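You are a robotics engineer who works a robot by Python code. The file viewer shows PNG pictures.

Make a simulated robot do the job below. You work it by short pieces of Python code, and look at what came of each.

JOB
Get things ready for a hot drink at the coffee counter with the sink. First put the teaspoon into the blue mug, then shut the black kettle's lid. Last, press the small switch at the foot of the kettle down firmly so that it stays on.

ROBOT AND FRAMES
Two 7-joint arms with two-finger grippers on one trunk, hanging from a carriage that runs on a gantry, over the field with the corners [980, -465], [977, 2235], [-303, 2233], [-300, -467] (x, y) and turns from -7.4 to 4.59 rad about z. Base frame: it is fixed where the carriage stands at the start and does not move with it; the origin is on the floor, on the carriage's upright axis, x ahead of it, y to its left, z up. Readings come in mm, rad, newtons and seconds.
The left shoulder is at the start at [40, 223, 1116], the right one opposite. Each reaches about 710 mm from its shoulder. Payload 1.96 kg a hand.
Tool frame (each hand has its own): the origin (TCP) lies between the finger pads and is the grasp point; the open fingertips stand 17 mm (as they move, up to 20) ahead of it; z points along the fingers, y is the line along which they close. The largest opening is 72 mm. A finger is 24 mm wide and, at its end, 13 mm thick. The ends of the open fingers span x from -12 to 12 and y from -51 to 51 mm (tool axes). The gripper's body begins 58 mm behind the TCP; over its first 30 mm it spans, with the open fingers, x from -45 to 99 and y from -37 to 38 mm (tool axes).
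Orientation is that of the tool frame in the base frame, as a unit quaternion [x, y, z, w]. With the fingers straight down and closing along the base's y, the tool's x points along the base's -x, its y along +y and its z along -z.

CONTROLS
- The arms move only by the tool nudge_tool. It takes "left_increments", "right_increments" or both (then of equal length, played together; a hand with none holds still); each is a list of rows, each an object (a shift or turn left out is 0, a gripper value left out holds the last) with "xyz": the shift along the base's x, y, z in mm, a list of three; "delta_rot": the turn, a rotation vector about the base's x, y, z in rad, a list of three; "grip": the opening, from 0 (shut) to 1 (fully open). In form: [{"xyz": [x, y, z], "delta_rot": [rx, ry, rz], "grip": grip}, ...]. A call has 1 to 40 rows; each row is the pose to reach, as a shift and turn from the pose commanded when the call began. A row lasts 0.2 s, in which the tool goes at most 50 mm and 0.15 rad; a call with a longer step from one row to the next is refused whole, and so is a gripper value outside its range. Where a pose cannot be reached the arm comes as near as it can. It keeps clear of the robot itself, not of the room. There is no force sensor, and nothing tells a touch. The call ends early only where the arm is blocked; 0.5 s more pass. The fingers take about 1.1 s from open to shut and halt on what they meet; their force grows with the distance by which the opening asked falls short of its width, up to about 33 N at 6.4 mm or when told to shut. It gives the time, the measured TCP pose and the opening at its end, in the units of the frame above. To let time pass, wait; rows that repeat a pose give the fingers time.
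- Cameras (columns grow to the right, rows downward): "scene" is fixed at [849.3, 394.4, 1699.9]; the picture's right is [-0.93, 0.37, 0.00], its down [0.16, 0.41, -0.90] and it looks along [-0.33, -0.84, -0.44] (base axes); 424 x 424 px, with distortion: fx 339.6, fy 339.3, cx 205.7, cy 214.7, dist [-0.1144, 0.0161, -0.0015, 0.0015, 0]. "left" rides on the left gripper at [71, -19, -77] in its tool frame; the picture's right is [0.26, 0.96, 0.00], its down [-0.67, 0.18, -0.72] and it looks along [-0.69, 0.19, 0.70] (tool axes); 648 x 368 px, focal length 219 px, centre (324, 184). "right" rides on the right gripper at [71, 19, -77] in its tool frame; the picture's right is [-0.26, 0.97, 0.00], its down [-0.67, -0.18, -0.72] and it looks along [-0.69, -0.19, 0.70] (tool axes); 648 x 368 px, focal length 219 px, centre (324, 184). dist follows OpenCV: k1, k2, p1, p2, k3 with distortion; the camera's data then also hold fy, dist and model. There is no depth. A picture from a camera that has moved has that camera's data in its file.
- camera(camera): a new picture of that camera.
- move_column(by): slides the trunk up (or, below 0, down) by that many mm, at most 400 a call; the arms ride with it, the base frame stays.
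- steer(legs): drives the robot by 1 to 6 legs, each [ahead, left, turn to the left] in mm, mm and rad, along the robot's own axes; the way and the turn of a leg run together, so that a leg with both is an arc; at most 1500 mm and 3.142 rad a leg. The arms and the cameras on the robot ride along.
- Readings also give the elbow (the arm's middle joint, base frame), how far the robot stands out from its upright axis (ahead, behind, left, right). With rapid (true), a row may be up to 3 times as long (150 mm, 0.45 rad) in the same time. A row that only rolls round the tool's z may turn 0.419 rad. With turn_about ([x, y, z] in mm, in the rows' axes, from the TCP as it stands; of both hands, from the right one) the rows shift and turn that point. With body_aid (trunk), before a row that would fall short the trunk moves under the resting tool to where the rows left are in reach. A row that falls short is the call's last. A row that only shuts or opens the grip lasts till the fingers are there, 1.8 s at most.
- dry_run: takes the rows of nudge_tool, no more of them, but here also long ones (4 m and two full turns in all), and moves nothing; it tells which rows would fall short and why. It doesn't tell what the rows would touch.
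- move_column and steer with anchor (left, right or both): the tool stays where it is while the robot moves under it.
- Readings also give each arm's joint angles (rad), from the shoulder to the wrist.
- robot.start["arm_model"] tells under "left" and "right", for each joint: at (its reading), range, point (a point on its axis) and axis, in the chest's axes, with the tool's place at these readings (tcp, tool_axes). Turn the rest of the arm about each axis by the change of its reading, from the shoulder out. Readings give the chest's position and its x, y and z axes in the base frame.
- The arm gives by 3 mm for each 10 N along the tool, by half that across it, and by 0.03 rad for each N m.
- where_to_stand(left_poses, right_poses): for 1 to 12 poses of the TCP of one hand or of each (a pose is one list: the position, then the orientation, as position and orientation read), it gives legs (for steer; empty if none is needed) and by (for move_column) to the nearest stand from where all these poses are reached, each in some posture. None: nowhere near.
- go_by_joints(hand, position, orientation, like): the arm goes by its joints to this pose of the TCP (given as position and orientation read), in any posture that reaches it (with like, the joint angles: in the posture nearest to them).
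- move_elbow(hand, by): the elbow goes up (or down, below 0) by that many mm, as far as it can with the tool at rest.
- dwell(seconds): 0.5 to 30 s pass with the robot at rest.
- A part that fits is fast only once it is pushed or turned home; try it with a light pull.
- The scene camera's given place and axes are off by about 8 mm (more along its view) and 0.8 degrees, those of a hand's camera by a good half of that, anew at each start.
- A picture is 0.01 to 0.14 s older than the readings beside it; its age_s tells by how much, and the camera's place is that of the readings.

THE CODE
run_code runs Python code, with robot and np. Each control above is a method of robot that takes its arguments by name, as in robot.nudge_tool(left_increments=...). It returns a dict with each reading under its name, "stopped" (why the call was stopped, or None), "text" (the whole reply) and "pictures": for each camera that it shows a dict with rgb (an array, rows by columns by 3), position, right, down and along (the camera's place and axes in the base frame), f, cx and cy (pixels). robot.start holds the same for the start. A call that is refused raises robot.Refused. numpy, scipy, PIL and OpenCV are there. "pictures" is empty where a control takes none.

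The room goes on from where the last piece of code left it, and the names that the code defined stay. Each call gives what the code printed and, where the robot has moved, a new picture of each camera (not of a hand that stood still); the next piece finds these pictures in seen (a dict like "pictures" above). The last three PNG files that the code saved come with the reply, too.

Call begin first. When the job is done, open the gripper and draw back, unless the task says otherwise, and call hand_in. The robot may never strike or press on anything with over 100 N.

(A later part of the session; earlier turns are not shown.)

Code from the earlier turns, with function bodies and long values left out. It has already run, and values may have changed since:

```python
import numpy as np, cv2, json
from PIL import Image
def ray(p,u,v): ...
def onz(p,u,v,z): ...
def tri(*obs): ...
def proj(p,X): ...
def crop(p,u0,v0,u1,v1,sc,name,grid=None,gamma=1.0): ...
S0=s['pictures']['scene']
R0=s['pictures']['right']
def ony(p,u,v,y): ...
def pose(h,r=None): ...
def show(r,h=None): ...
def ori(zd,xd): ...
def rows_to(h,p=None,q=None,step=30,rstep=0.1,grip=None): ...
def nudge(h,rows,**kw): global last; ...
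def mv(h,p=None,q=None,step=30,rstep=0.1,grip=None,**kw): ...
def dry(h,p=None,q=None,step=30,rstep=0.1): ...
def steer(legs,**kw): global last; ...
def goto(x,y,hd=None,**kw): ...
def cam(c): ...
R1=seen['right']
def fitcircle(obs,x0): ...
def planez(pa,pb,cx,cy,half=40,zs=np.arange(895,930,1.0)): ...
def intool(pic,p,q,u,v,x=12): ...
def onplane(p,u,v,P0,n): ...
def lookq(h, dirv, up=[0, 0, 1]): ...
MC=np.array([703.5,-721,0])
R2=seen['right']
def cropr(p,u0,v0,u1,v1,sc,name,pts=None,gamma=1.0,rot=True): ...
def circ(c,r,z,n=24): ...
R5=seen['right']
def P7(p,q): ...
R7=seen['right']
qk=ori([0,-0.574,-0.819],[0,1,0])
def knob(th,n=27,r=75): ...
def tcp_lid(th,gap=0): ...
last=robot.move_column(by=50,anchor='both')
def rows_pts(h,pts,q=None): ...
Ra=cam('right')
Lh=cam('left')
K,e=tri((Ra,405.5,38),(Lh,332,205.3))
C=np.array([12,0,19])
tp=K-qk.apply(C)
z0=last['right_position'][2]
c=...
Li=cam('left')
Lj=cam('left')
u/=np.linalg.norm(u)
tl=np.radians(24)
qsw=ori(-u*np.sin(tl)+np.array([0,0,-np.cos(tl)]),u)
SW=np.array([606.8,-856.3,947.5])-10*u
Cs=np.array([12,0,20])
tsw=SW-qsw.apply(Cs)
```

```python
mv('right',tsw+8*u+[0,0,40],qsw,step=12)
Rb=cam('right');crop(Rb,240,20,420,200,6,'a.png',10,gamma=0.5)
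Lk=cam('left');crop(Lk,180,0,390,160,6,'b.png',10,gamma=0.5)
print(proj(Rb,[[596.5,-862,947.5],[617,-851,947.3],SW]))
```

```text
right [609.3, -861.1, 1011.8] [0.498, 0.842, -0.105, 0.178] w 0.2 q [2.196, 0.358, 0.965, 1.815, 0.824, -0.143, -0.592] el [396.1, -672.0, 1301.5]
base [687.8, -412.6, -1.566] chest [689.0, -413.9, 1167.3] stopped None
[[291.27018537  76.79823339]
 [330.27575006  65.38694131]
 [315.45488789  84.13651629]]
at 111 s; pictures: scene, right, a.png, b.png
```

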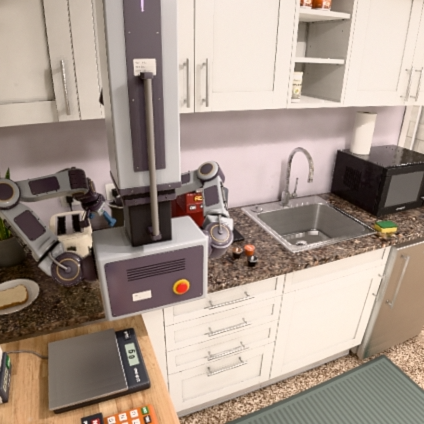

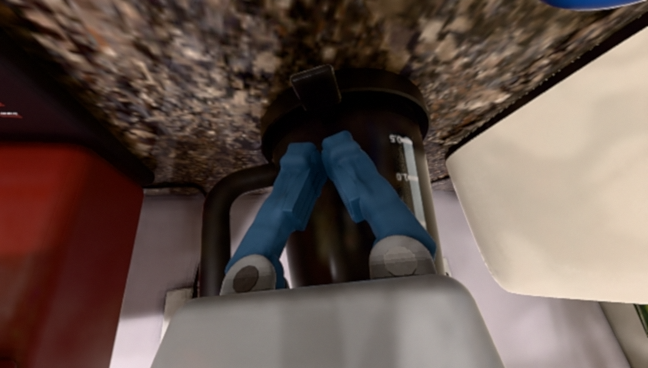

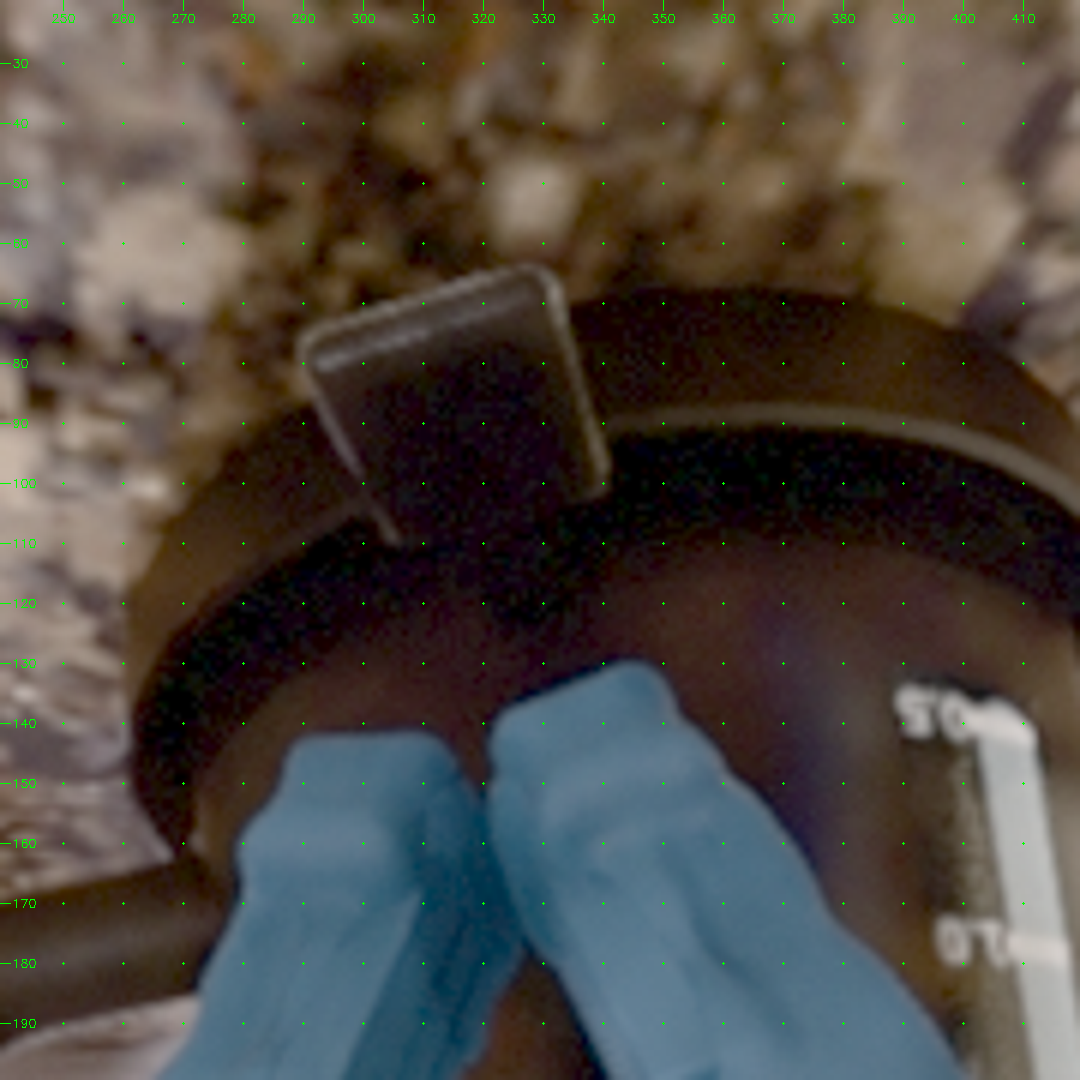

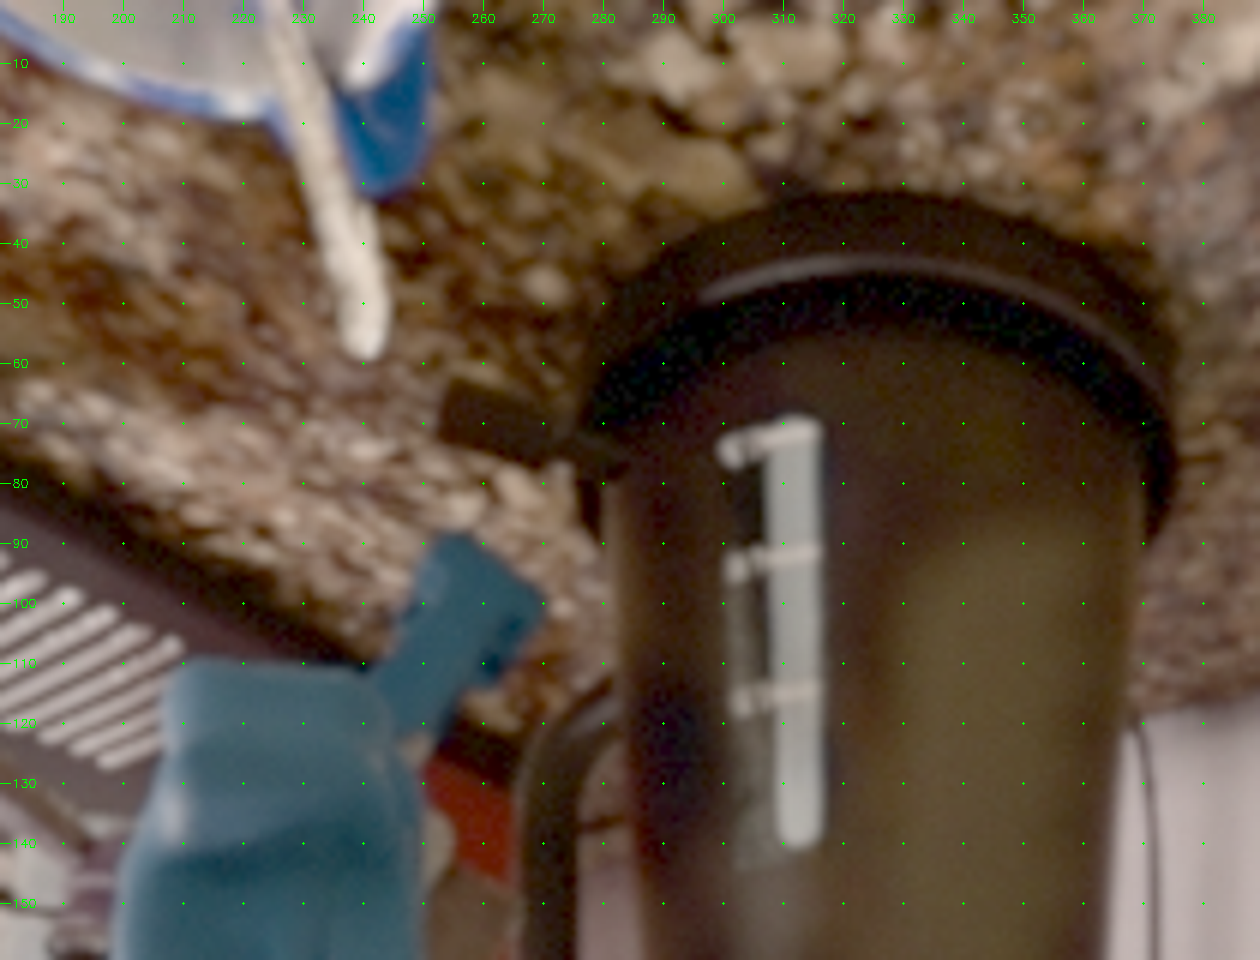

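```python
A,ea=tri((Rb,290,79),(R7,320.5,48.5),(Lk,252.5,73));B,eb=tri((Rb,332,66),(R7,337.5,41.5),(Lk,255,64))
print(A,ea,B,eb)
pr,qr=pose('right');print('tip pred',proj(Rb,[pr+qr.apply([12,0,18]),pr+qr.apply([12,16,21]),pr+qr.apply([12,-16,21])]))
print('tip pred L',proj(Lk,[pr+qr.apply([12,16,21]),pr+qr.apply([-12,16,21])]))
mv('right',tsw+[0,0,10],qsw,step=6)
Rc=cam('right');crop(Rc,240,60,420,200,6,'a.png',10,gamma=0.5)
Ll=cam('left');crop(Ll,220,30,330,130,10,'b.png',10,gamma=0.5)
```

```text
[ 595.9 -861.4  948.8] [0.8, 1.0, 1.8] [ 616.2 -847.9  951.2] [0.4, 1.3, 1.4]
tip pred [[318.57667989 136.76847189]
 [349.336098   126.23126522]
 [289.62864094 140.35888243]]
tip pred L [[258.3446425   86.81448836]
 [272.96447242  97.62330632]]
right [613.9, -867.5, 980.2] [0.498, 0.842, -0.105, 0.178] w 0.2 q [2.117, 0.325, 0.929, 1.777, 0.775, -0.08, -0.606] el [407.2, -681.5, 1286.3]
base [687.8, -412.6, -1.566] chest [689.0, -413.9, 1167.3] stopped None
at 112 s; pictures: scene, right, a.png, b.png
```

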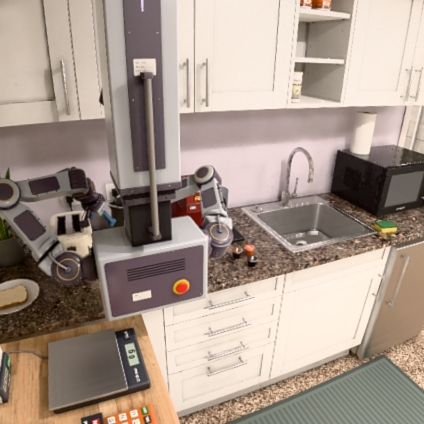

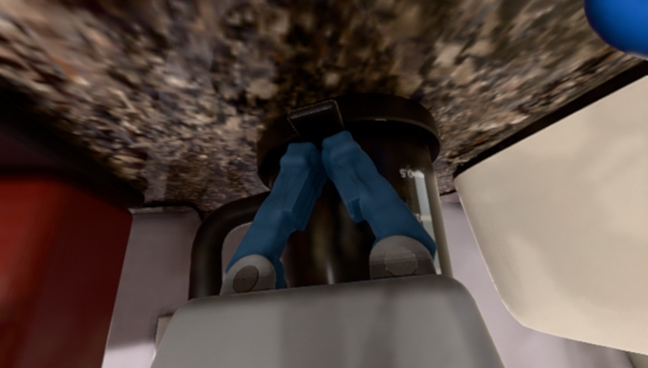

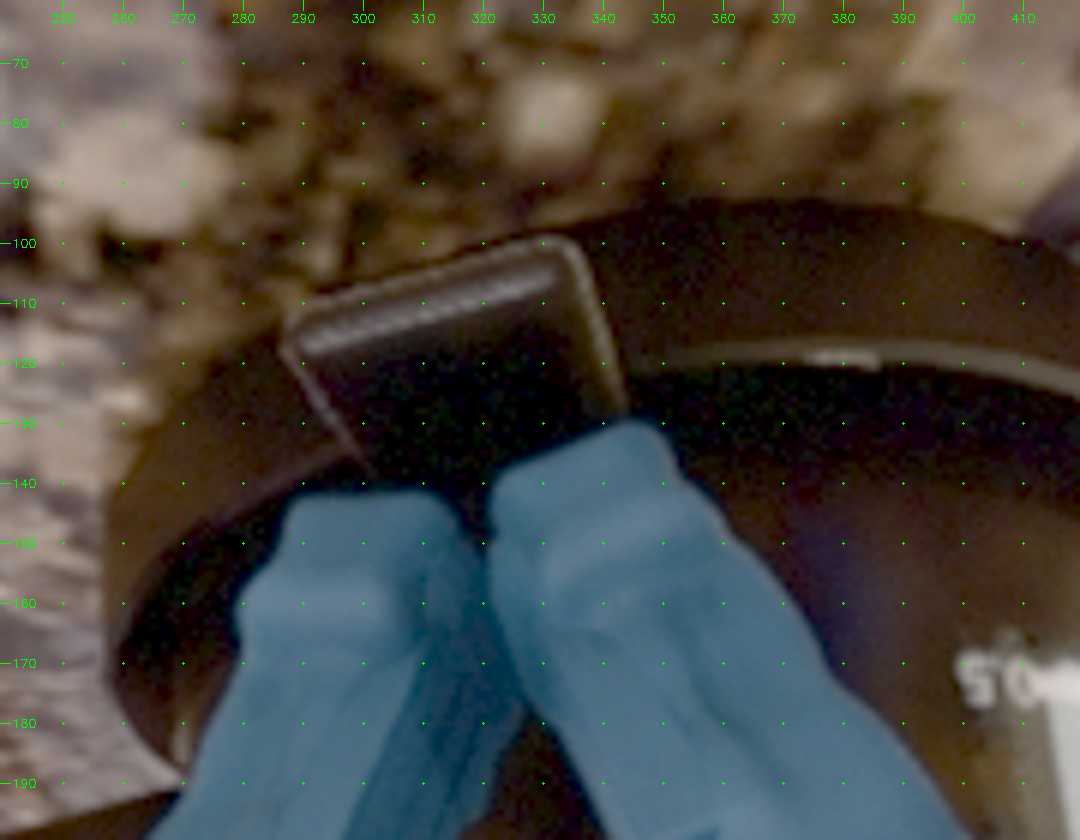

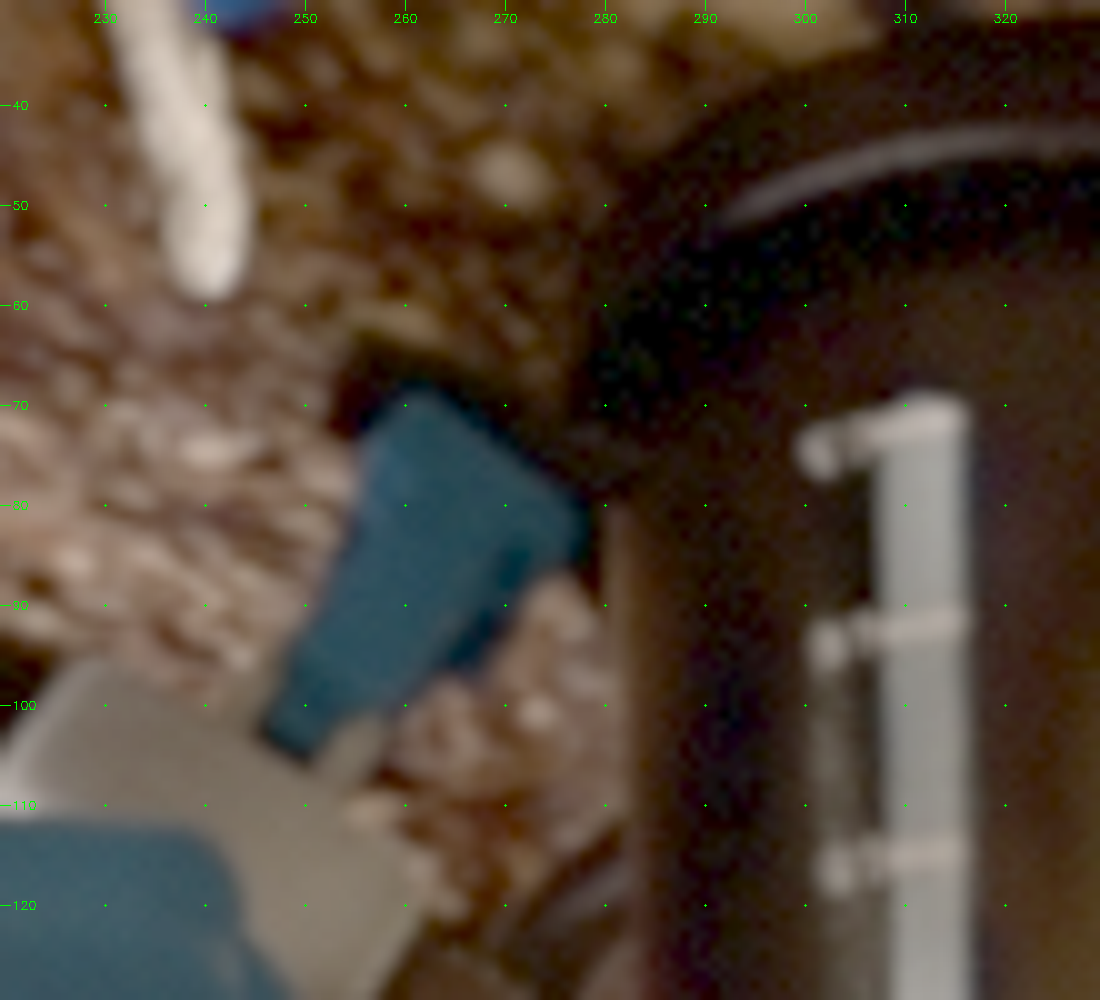

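```python
z0=last['right_position'][2]
nudge('right',[{'xyz':[1.5*u[0],1.5*u[1],-4]}]);c=4
for i in range(14):
    nudge('right',[{'xyz':[0,0,-2]}]);c+=2
    z=last['right_position'][2]
    print(c,round(z0-c,1),last['right_position'],round(z-(z0-c),1),last['right_orientation'])
    if z-(z0-c)>3.2:break
Rd=cam('right');crop(Rd,240,60,420,200,6,'a.png',10,gamma=0.5)
Lm=cam('left');crop(Lm,220,20,390,220,6,'b.png',10,gamma=0.5)
```

```text
6 974.2 [610.7, -866.1, 974.1] -0.1 [0.498, 0.842, -0.104, 0.178]
8 972.2 [612.0, -865.4, 972.1] -0.1 [0.497, 0.842, -0.109, 0.178]
10 970.2 [610.7, -864.8, 970.7] 0.5 [0.497, 0.842, -0.109, 0.179]
12 968.2 [612.2, -866.3, 968.5] 0.3 [0.497, 0.842, -0.109, 0.18]
14 966.2 [613.0, -865.9, 965.8] -0.4 [0.498, 0.842, -0.11, 0.179]
16 964.2 [611.8, -865.7, 962.4] -1.8 [0.498, 0.842, -0.11, 0.179]
18 962.2 [611.4, -865.2, 961.2] -1.0 [0.498, 0.842, -0.11, 0.179]
20 960.2 [611.0, -866.4, 960.3] 0.1 [0.498, 0.842, -0.11, 0.179]
22 958.2 [611.0, -866.4, 960.1] 1.9 [0.498, 0.842, -0.109, 0.179]
24 956.2 [611.0, -866.5, 959.9] 3.7 [0.497, 0.842, -0.11, 0.18]
at 118 s; pictures: scene, right, a.png, b.png
```

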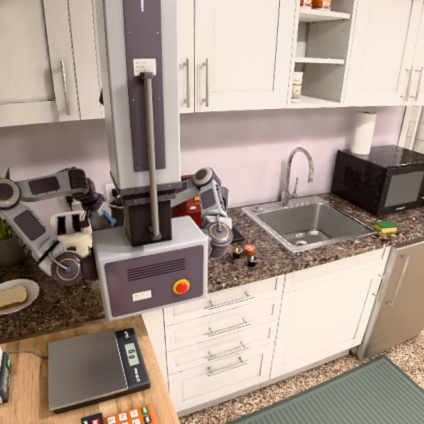

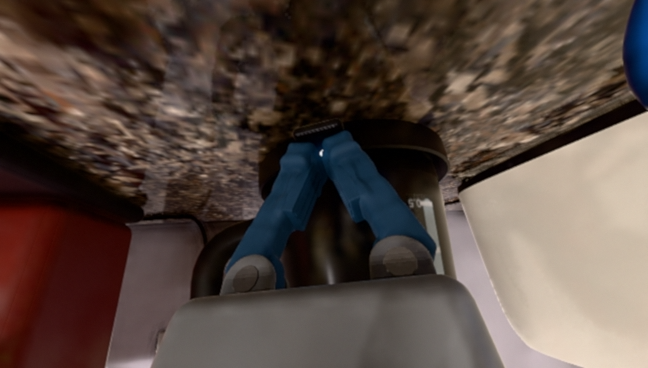

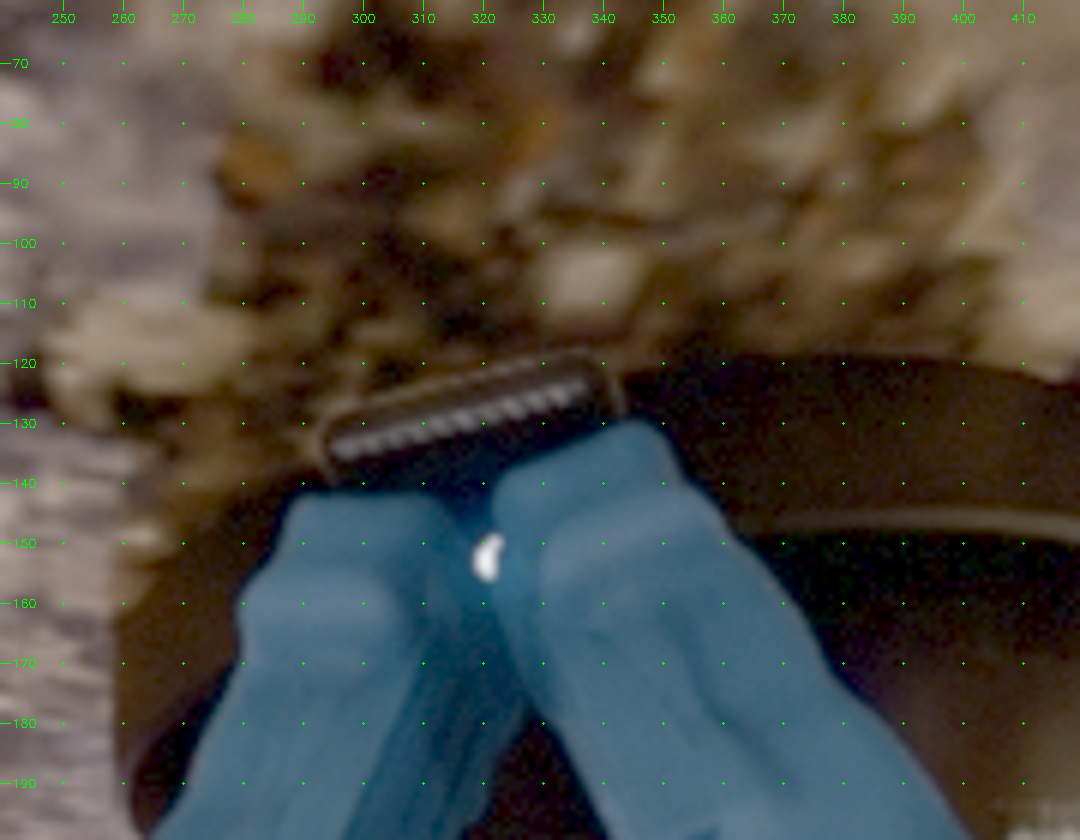

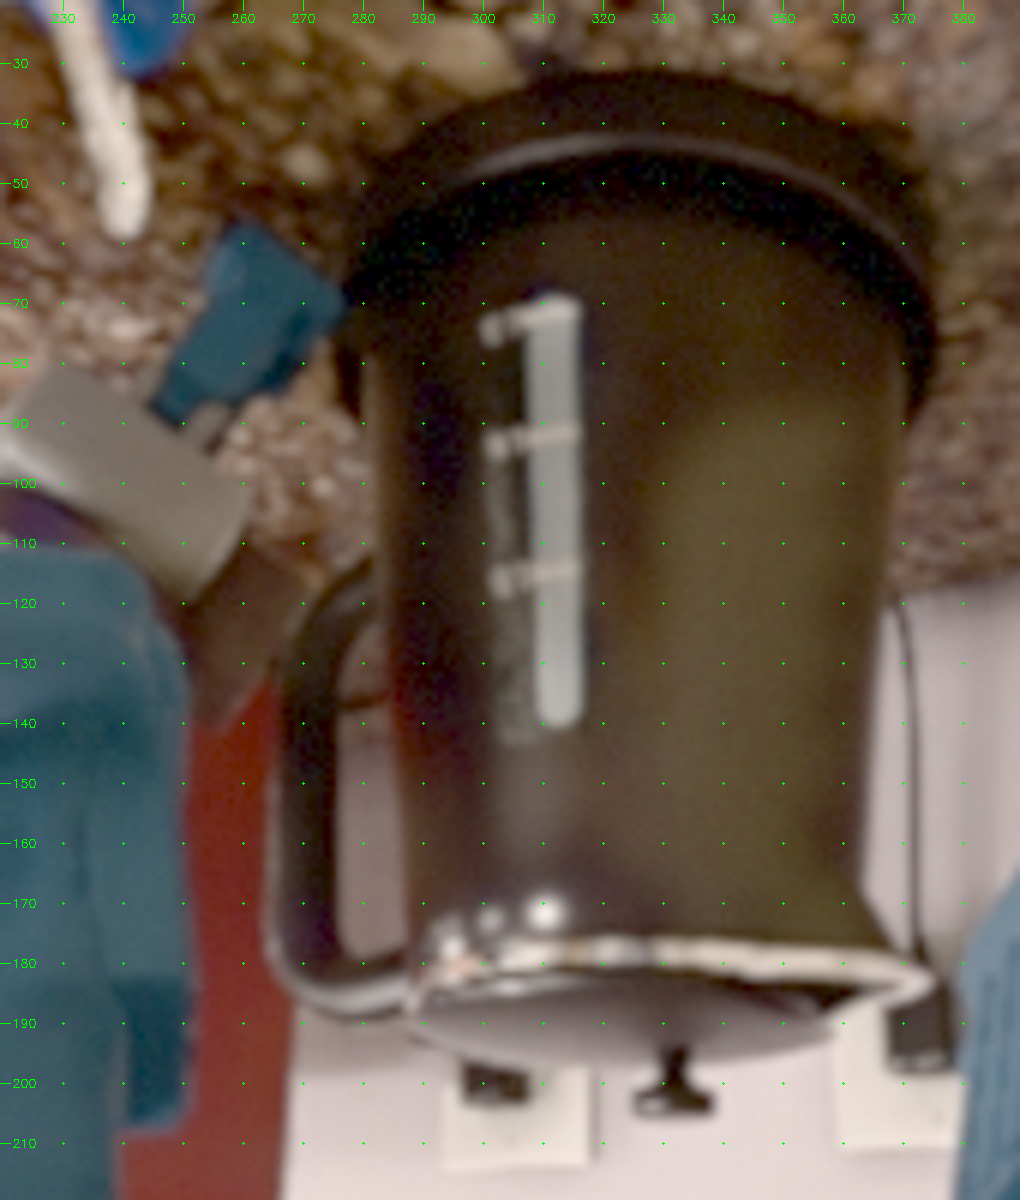

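```python
nudge('right',[{'xyz':[0,0,6]},{'xyz':[0,0,14]},{'xyz':[0,0,24]},{'xyz':[3*u[0],3*u[1],38]},{'xyz':[7*u[0],7*u[1],55]}]);show(last,'right')
last=robot.dwell(seconds=2)
Re=cam('right');crop(Re,240,20,420,200,6,'a.png',10,gamma=0.5)
Ln=cam('left');crop(Ln,180,0,390,160,6,'b.png',10,gamma=0.5)
```

```text
right [610.0, -859.8, 1009.8] [0.497, 0.842, -0.109, 0.178] w 0.2 q [2.194, 0.361, 0.967, 1.831, 0.826, -0.12, -0.586] el [395.5, -668.8, 1302.6]
base [687.8, -412.6, -1.566] chest [689.0, -413.9, 1167.2] stopped None
at 122 s; pictures: scene, right, a.png, b.png
```

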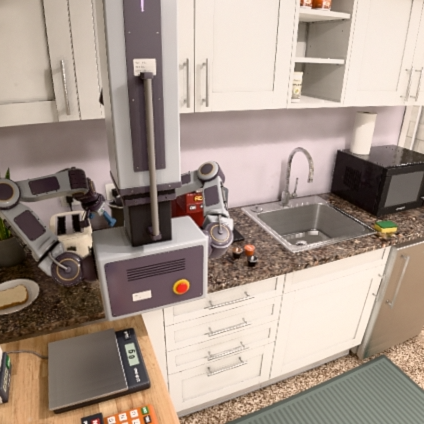

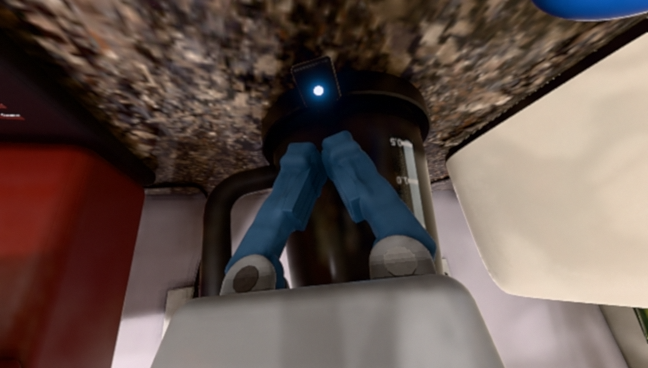

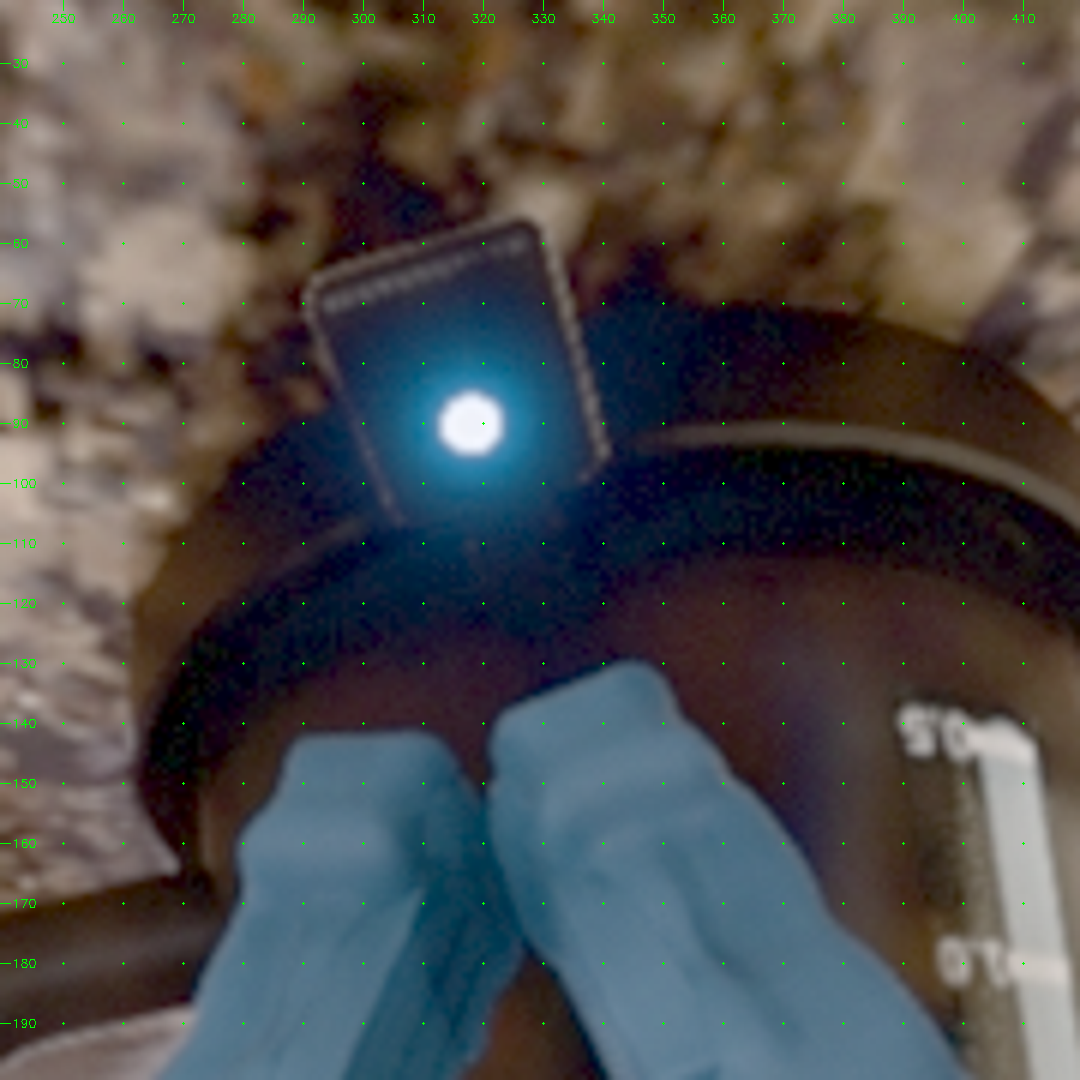

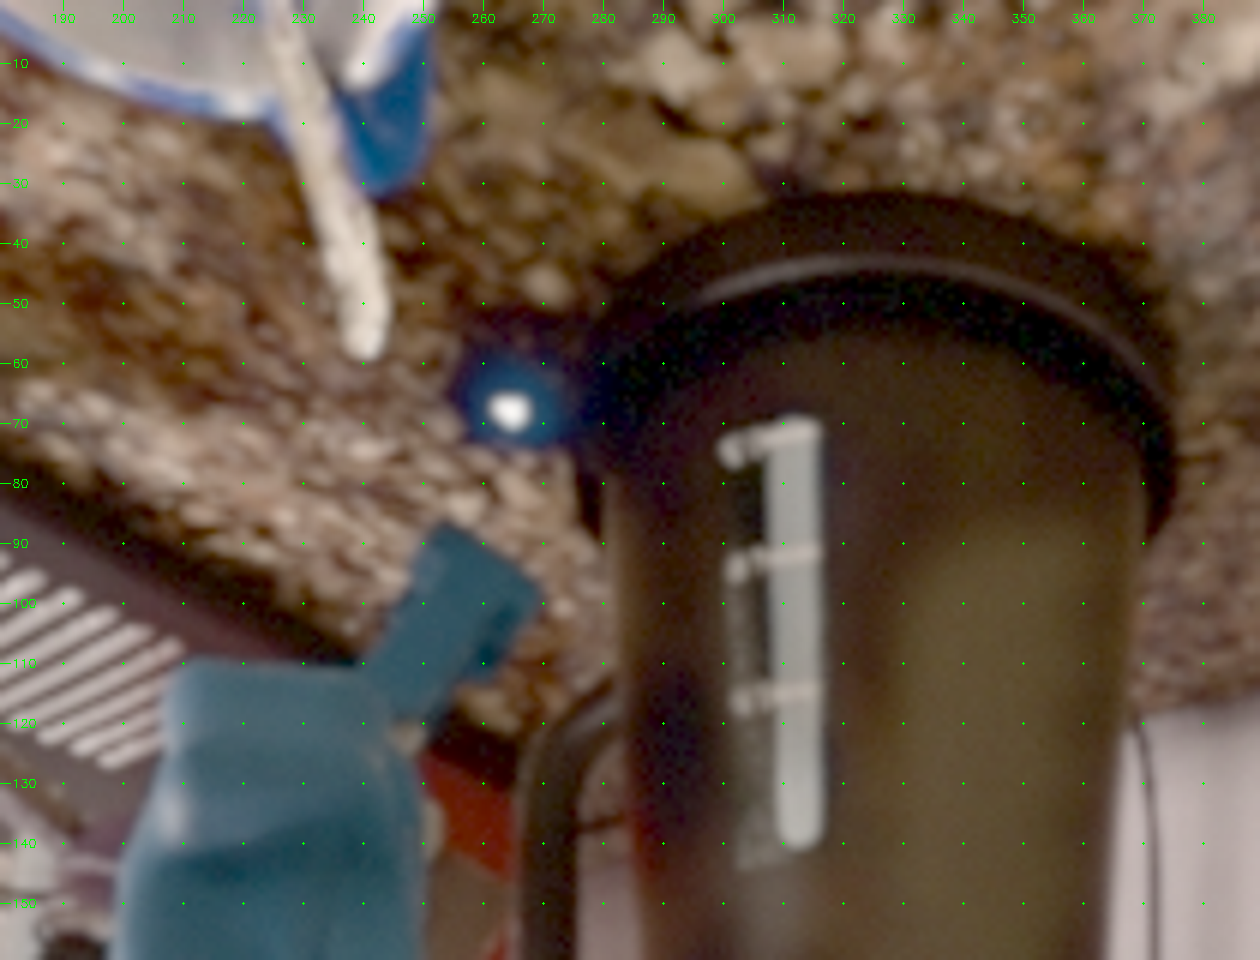

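```python
mv('right',[600,-840,1120],None,step=25)
mv('right',[570,-780,1190],None,step=25,grip=1.0)
bx,by,hh=last['robot x, y, heading']
steer([[-250,0,0],[-50,-330,0]])
Sf=cam('scene')
a=np.r_[S0['rgb'][160:330,0:270],Sf['rgb'][160:330,0:270]]
Image.fromarray(a).resize((1080,1360),Image.BICUBIC).save('a.png')
```

```text
right [597.0, -841.2, 1119.9] [0.497, 0.842, -0.108, 0.179] w 0.2 q [2.473, 0.419, 1.044, 1.833, 0.955, -0.415, -0.585] el [381.0, -622.9, 1354.7]
base [687.8, -412.6, -1.566] chest [689.0, -413.9, 1167.2] stopped None
right [571.1, -780.2, 1190.6] [0.497, 0.841, -0.108, 0.183] w 71.6 q [2.702, 0.572, 1.152, 1.972, 1.11, -0.609, -0.565] el [348.4, -565.5, 1377.2]
base [687.8, -412.6, -1.566] chest [689.0, -413.9, 1167.2] stopped None
left [461.3, -456.4, 1163.6] [0.89, 0.365, -0.218, 0.165] w 71.7 q [2.665, 0.672, 1.248, 2.241, 1.031, -0.401, -0.646] el [724.7, -263.2, 1356.9]
right [242.7, -483.9, 1191.1] [0.496, 0.842, -0.107, 0.182] w 71.6 q [2.702, 0.571, 1.152, 1.97, 1.11, -0.611, -0.565] el [19.7, -267.6, 1373.7]
base [357.2, -119.1, -1.564] chest [357.7, -117.7, 1166.2] stopped None
at 128 s; pictures: scene, right, left, a.png
```

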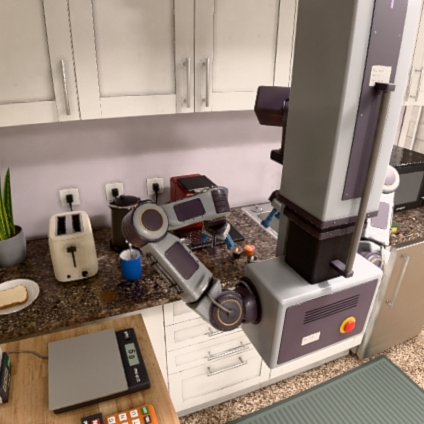

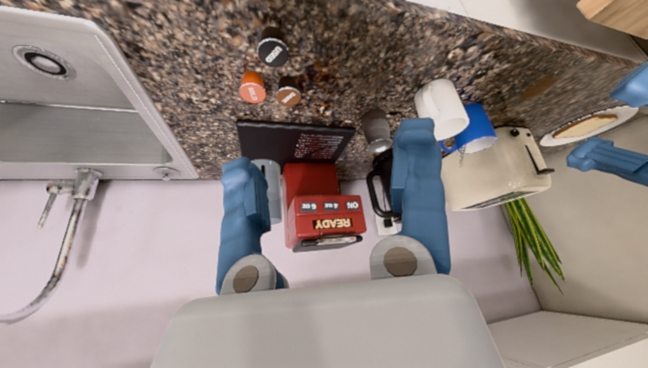

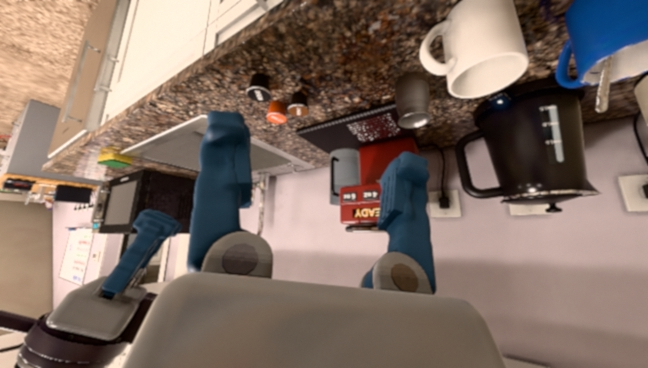

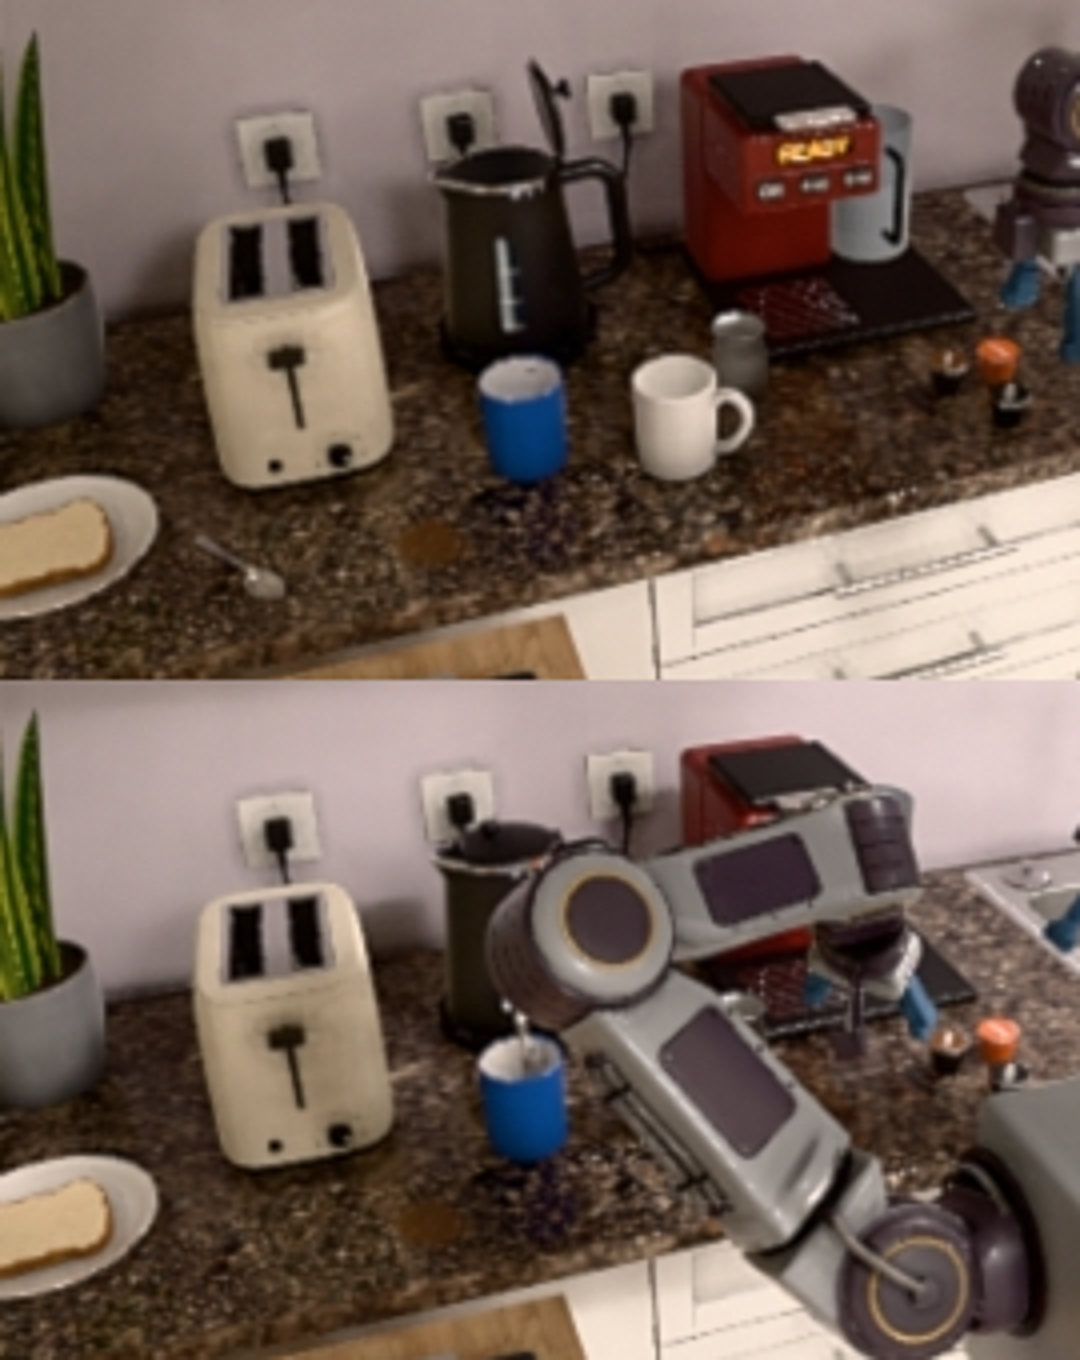

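```python
Lz=cam('left')
cropr(Lz,380,0,648,230,5,'a.png',np.r_[circ([555.7,-668.1],40.8,1008),[[466.8,-757.9,994.7]],circ(MC,40.4,1004)],gamma=0.7)
```

```text
at 128 s; pictures: a.png
```

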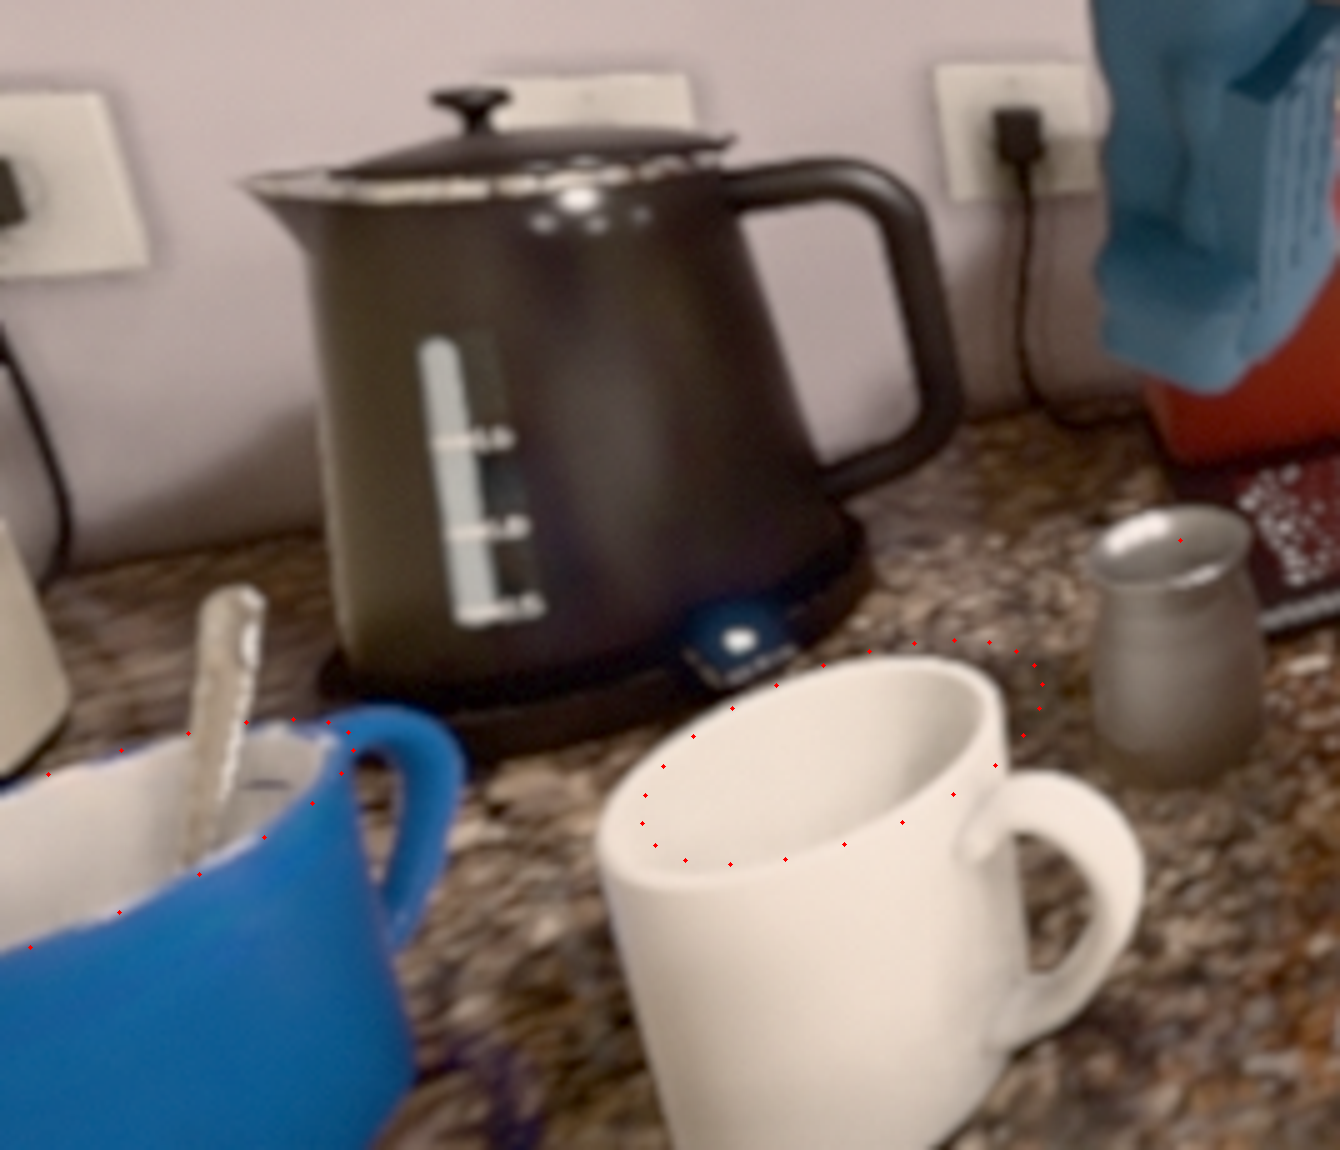

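Request:
hand_in()

```text
Handed in.
```

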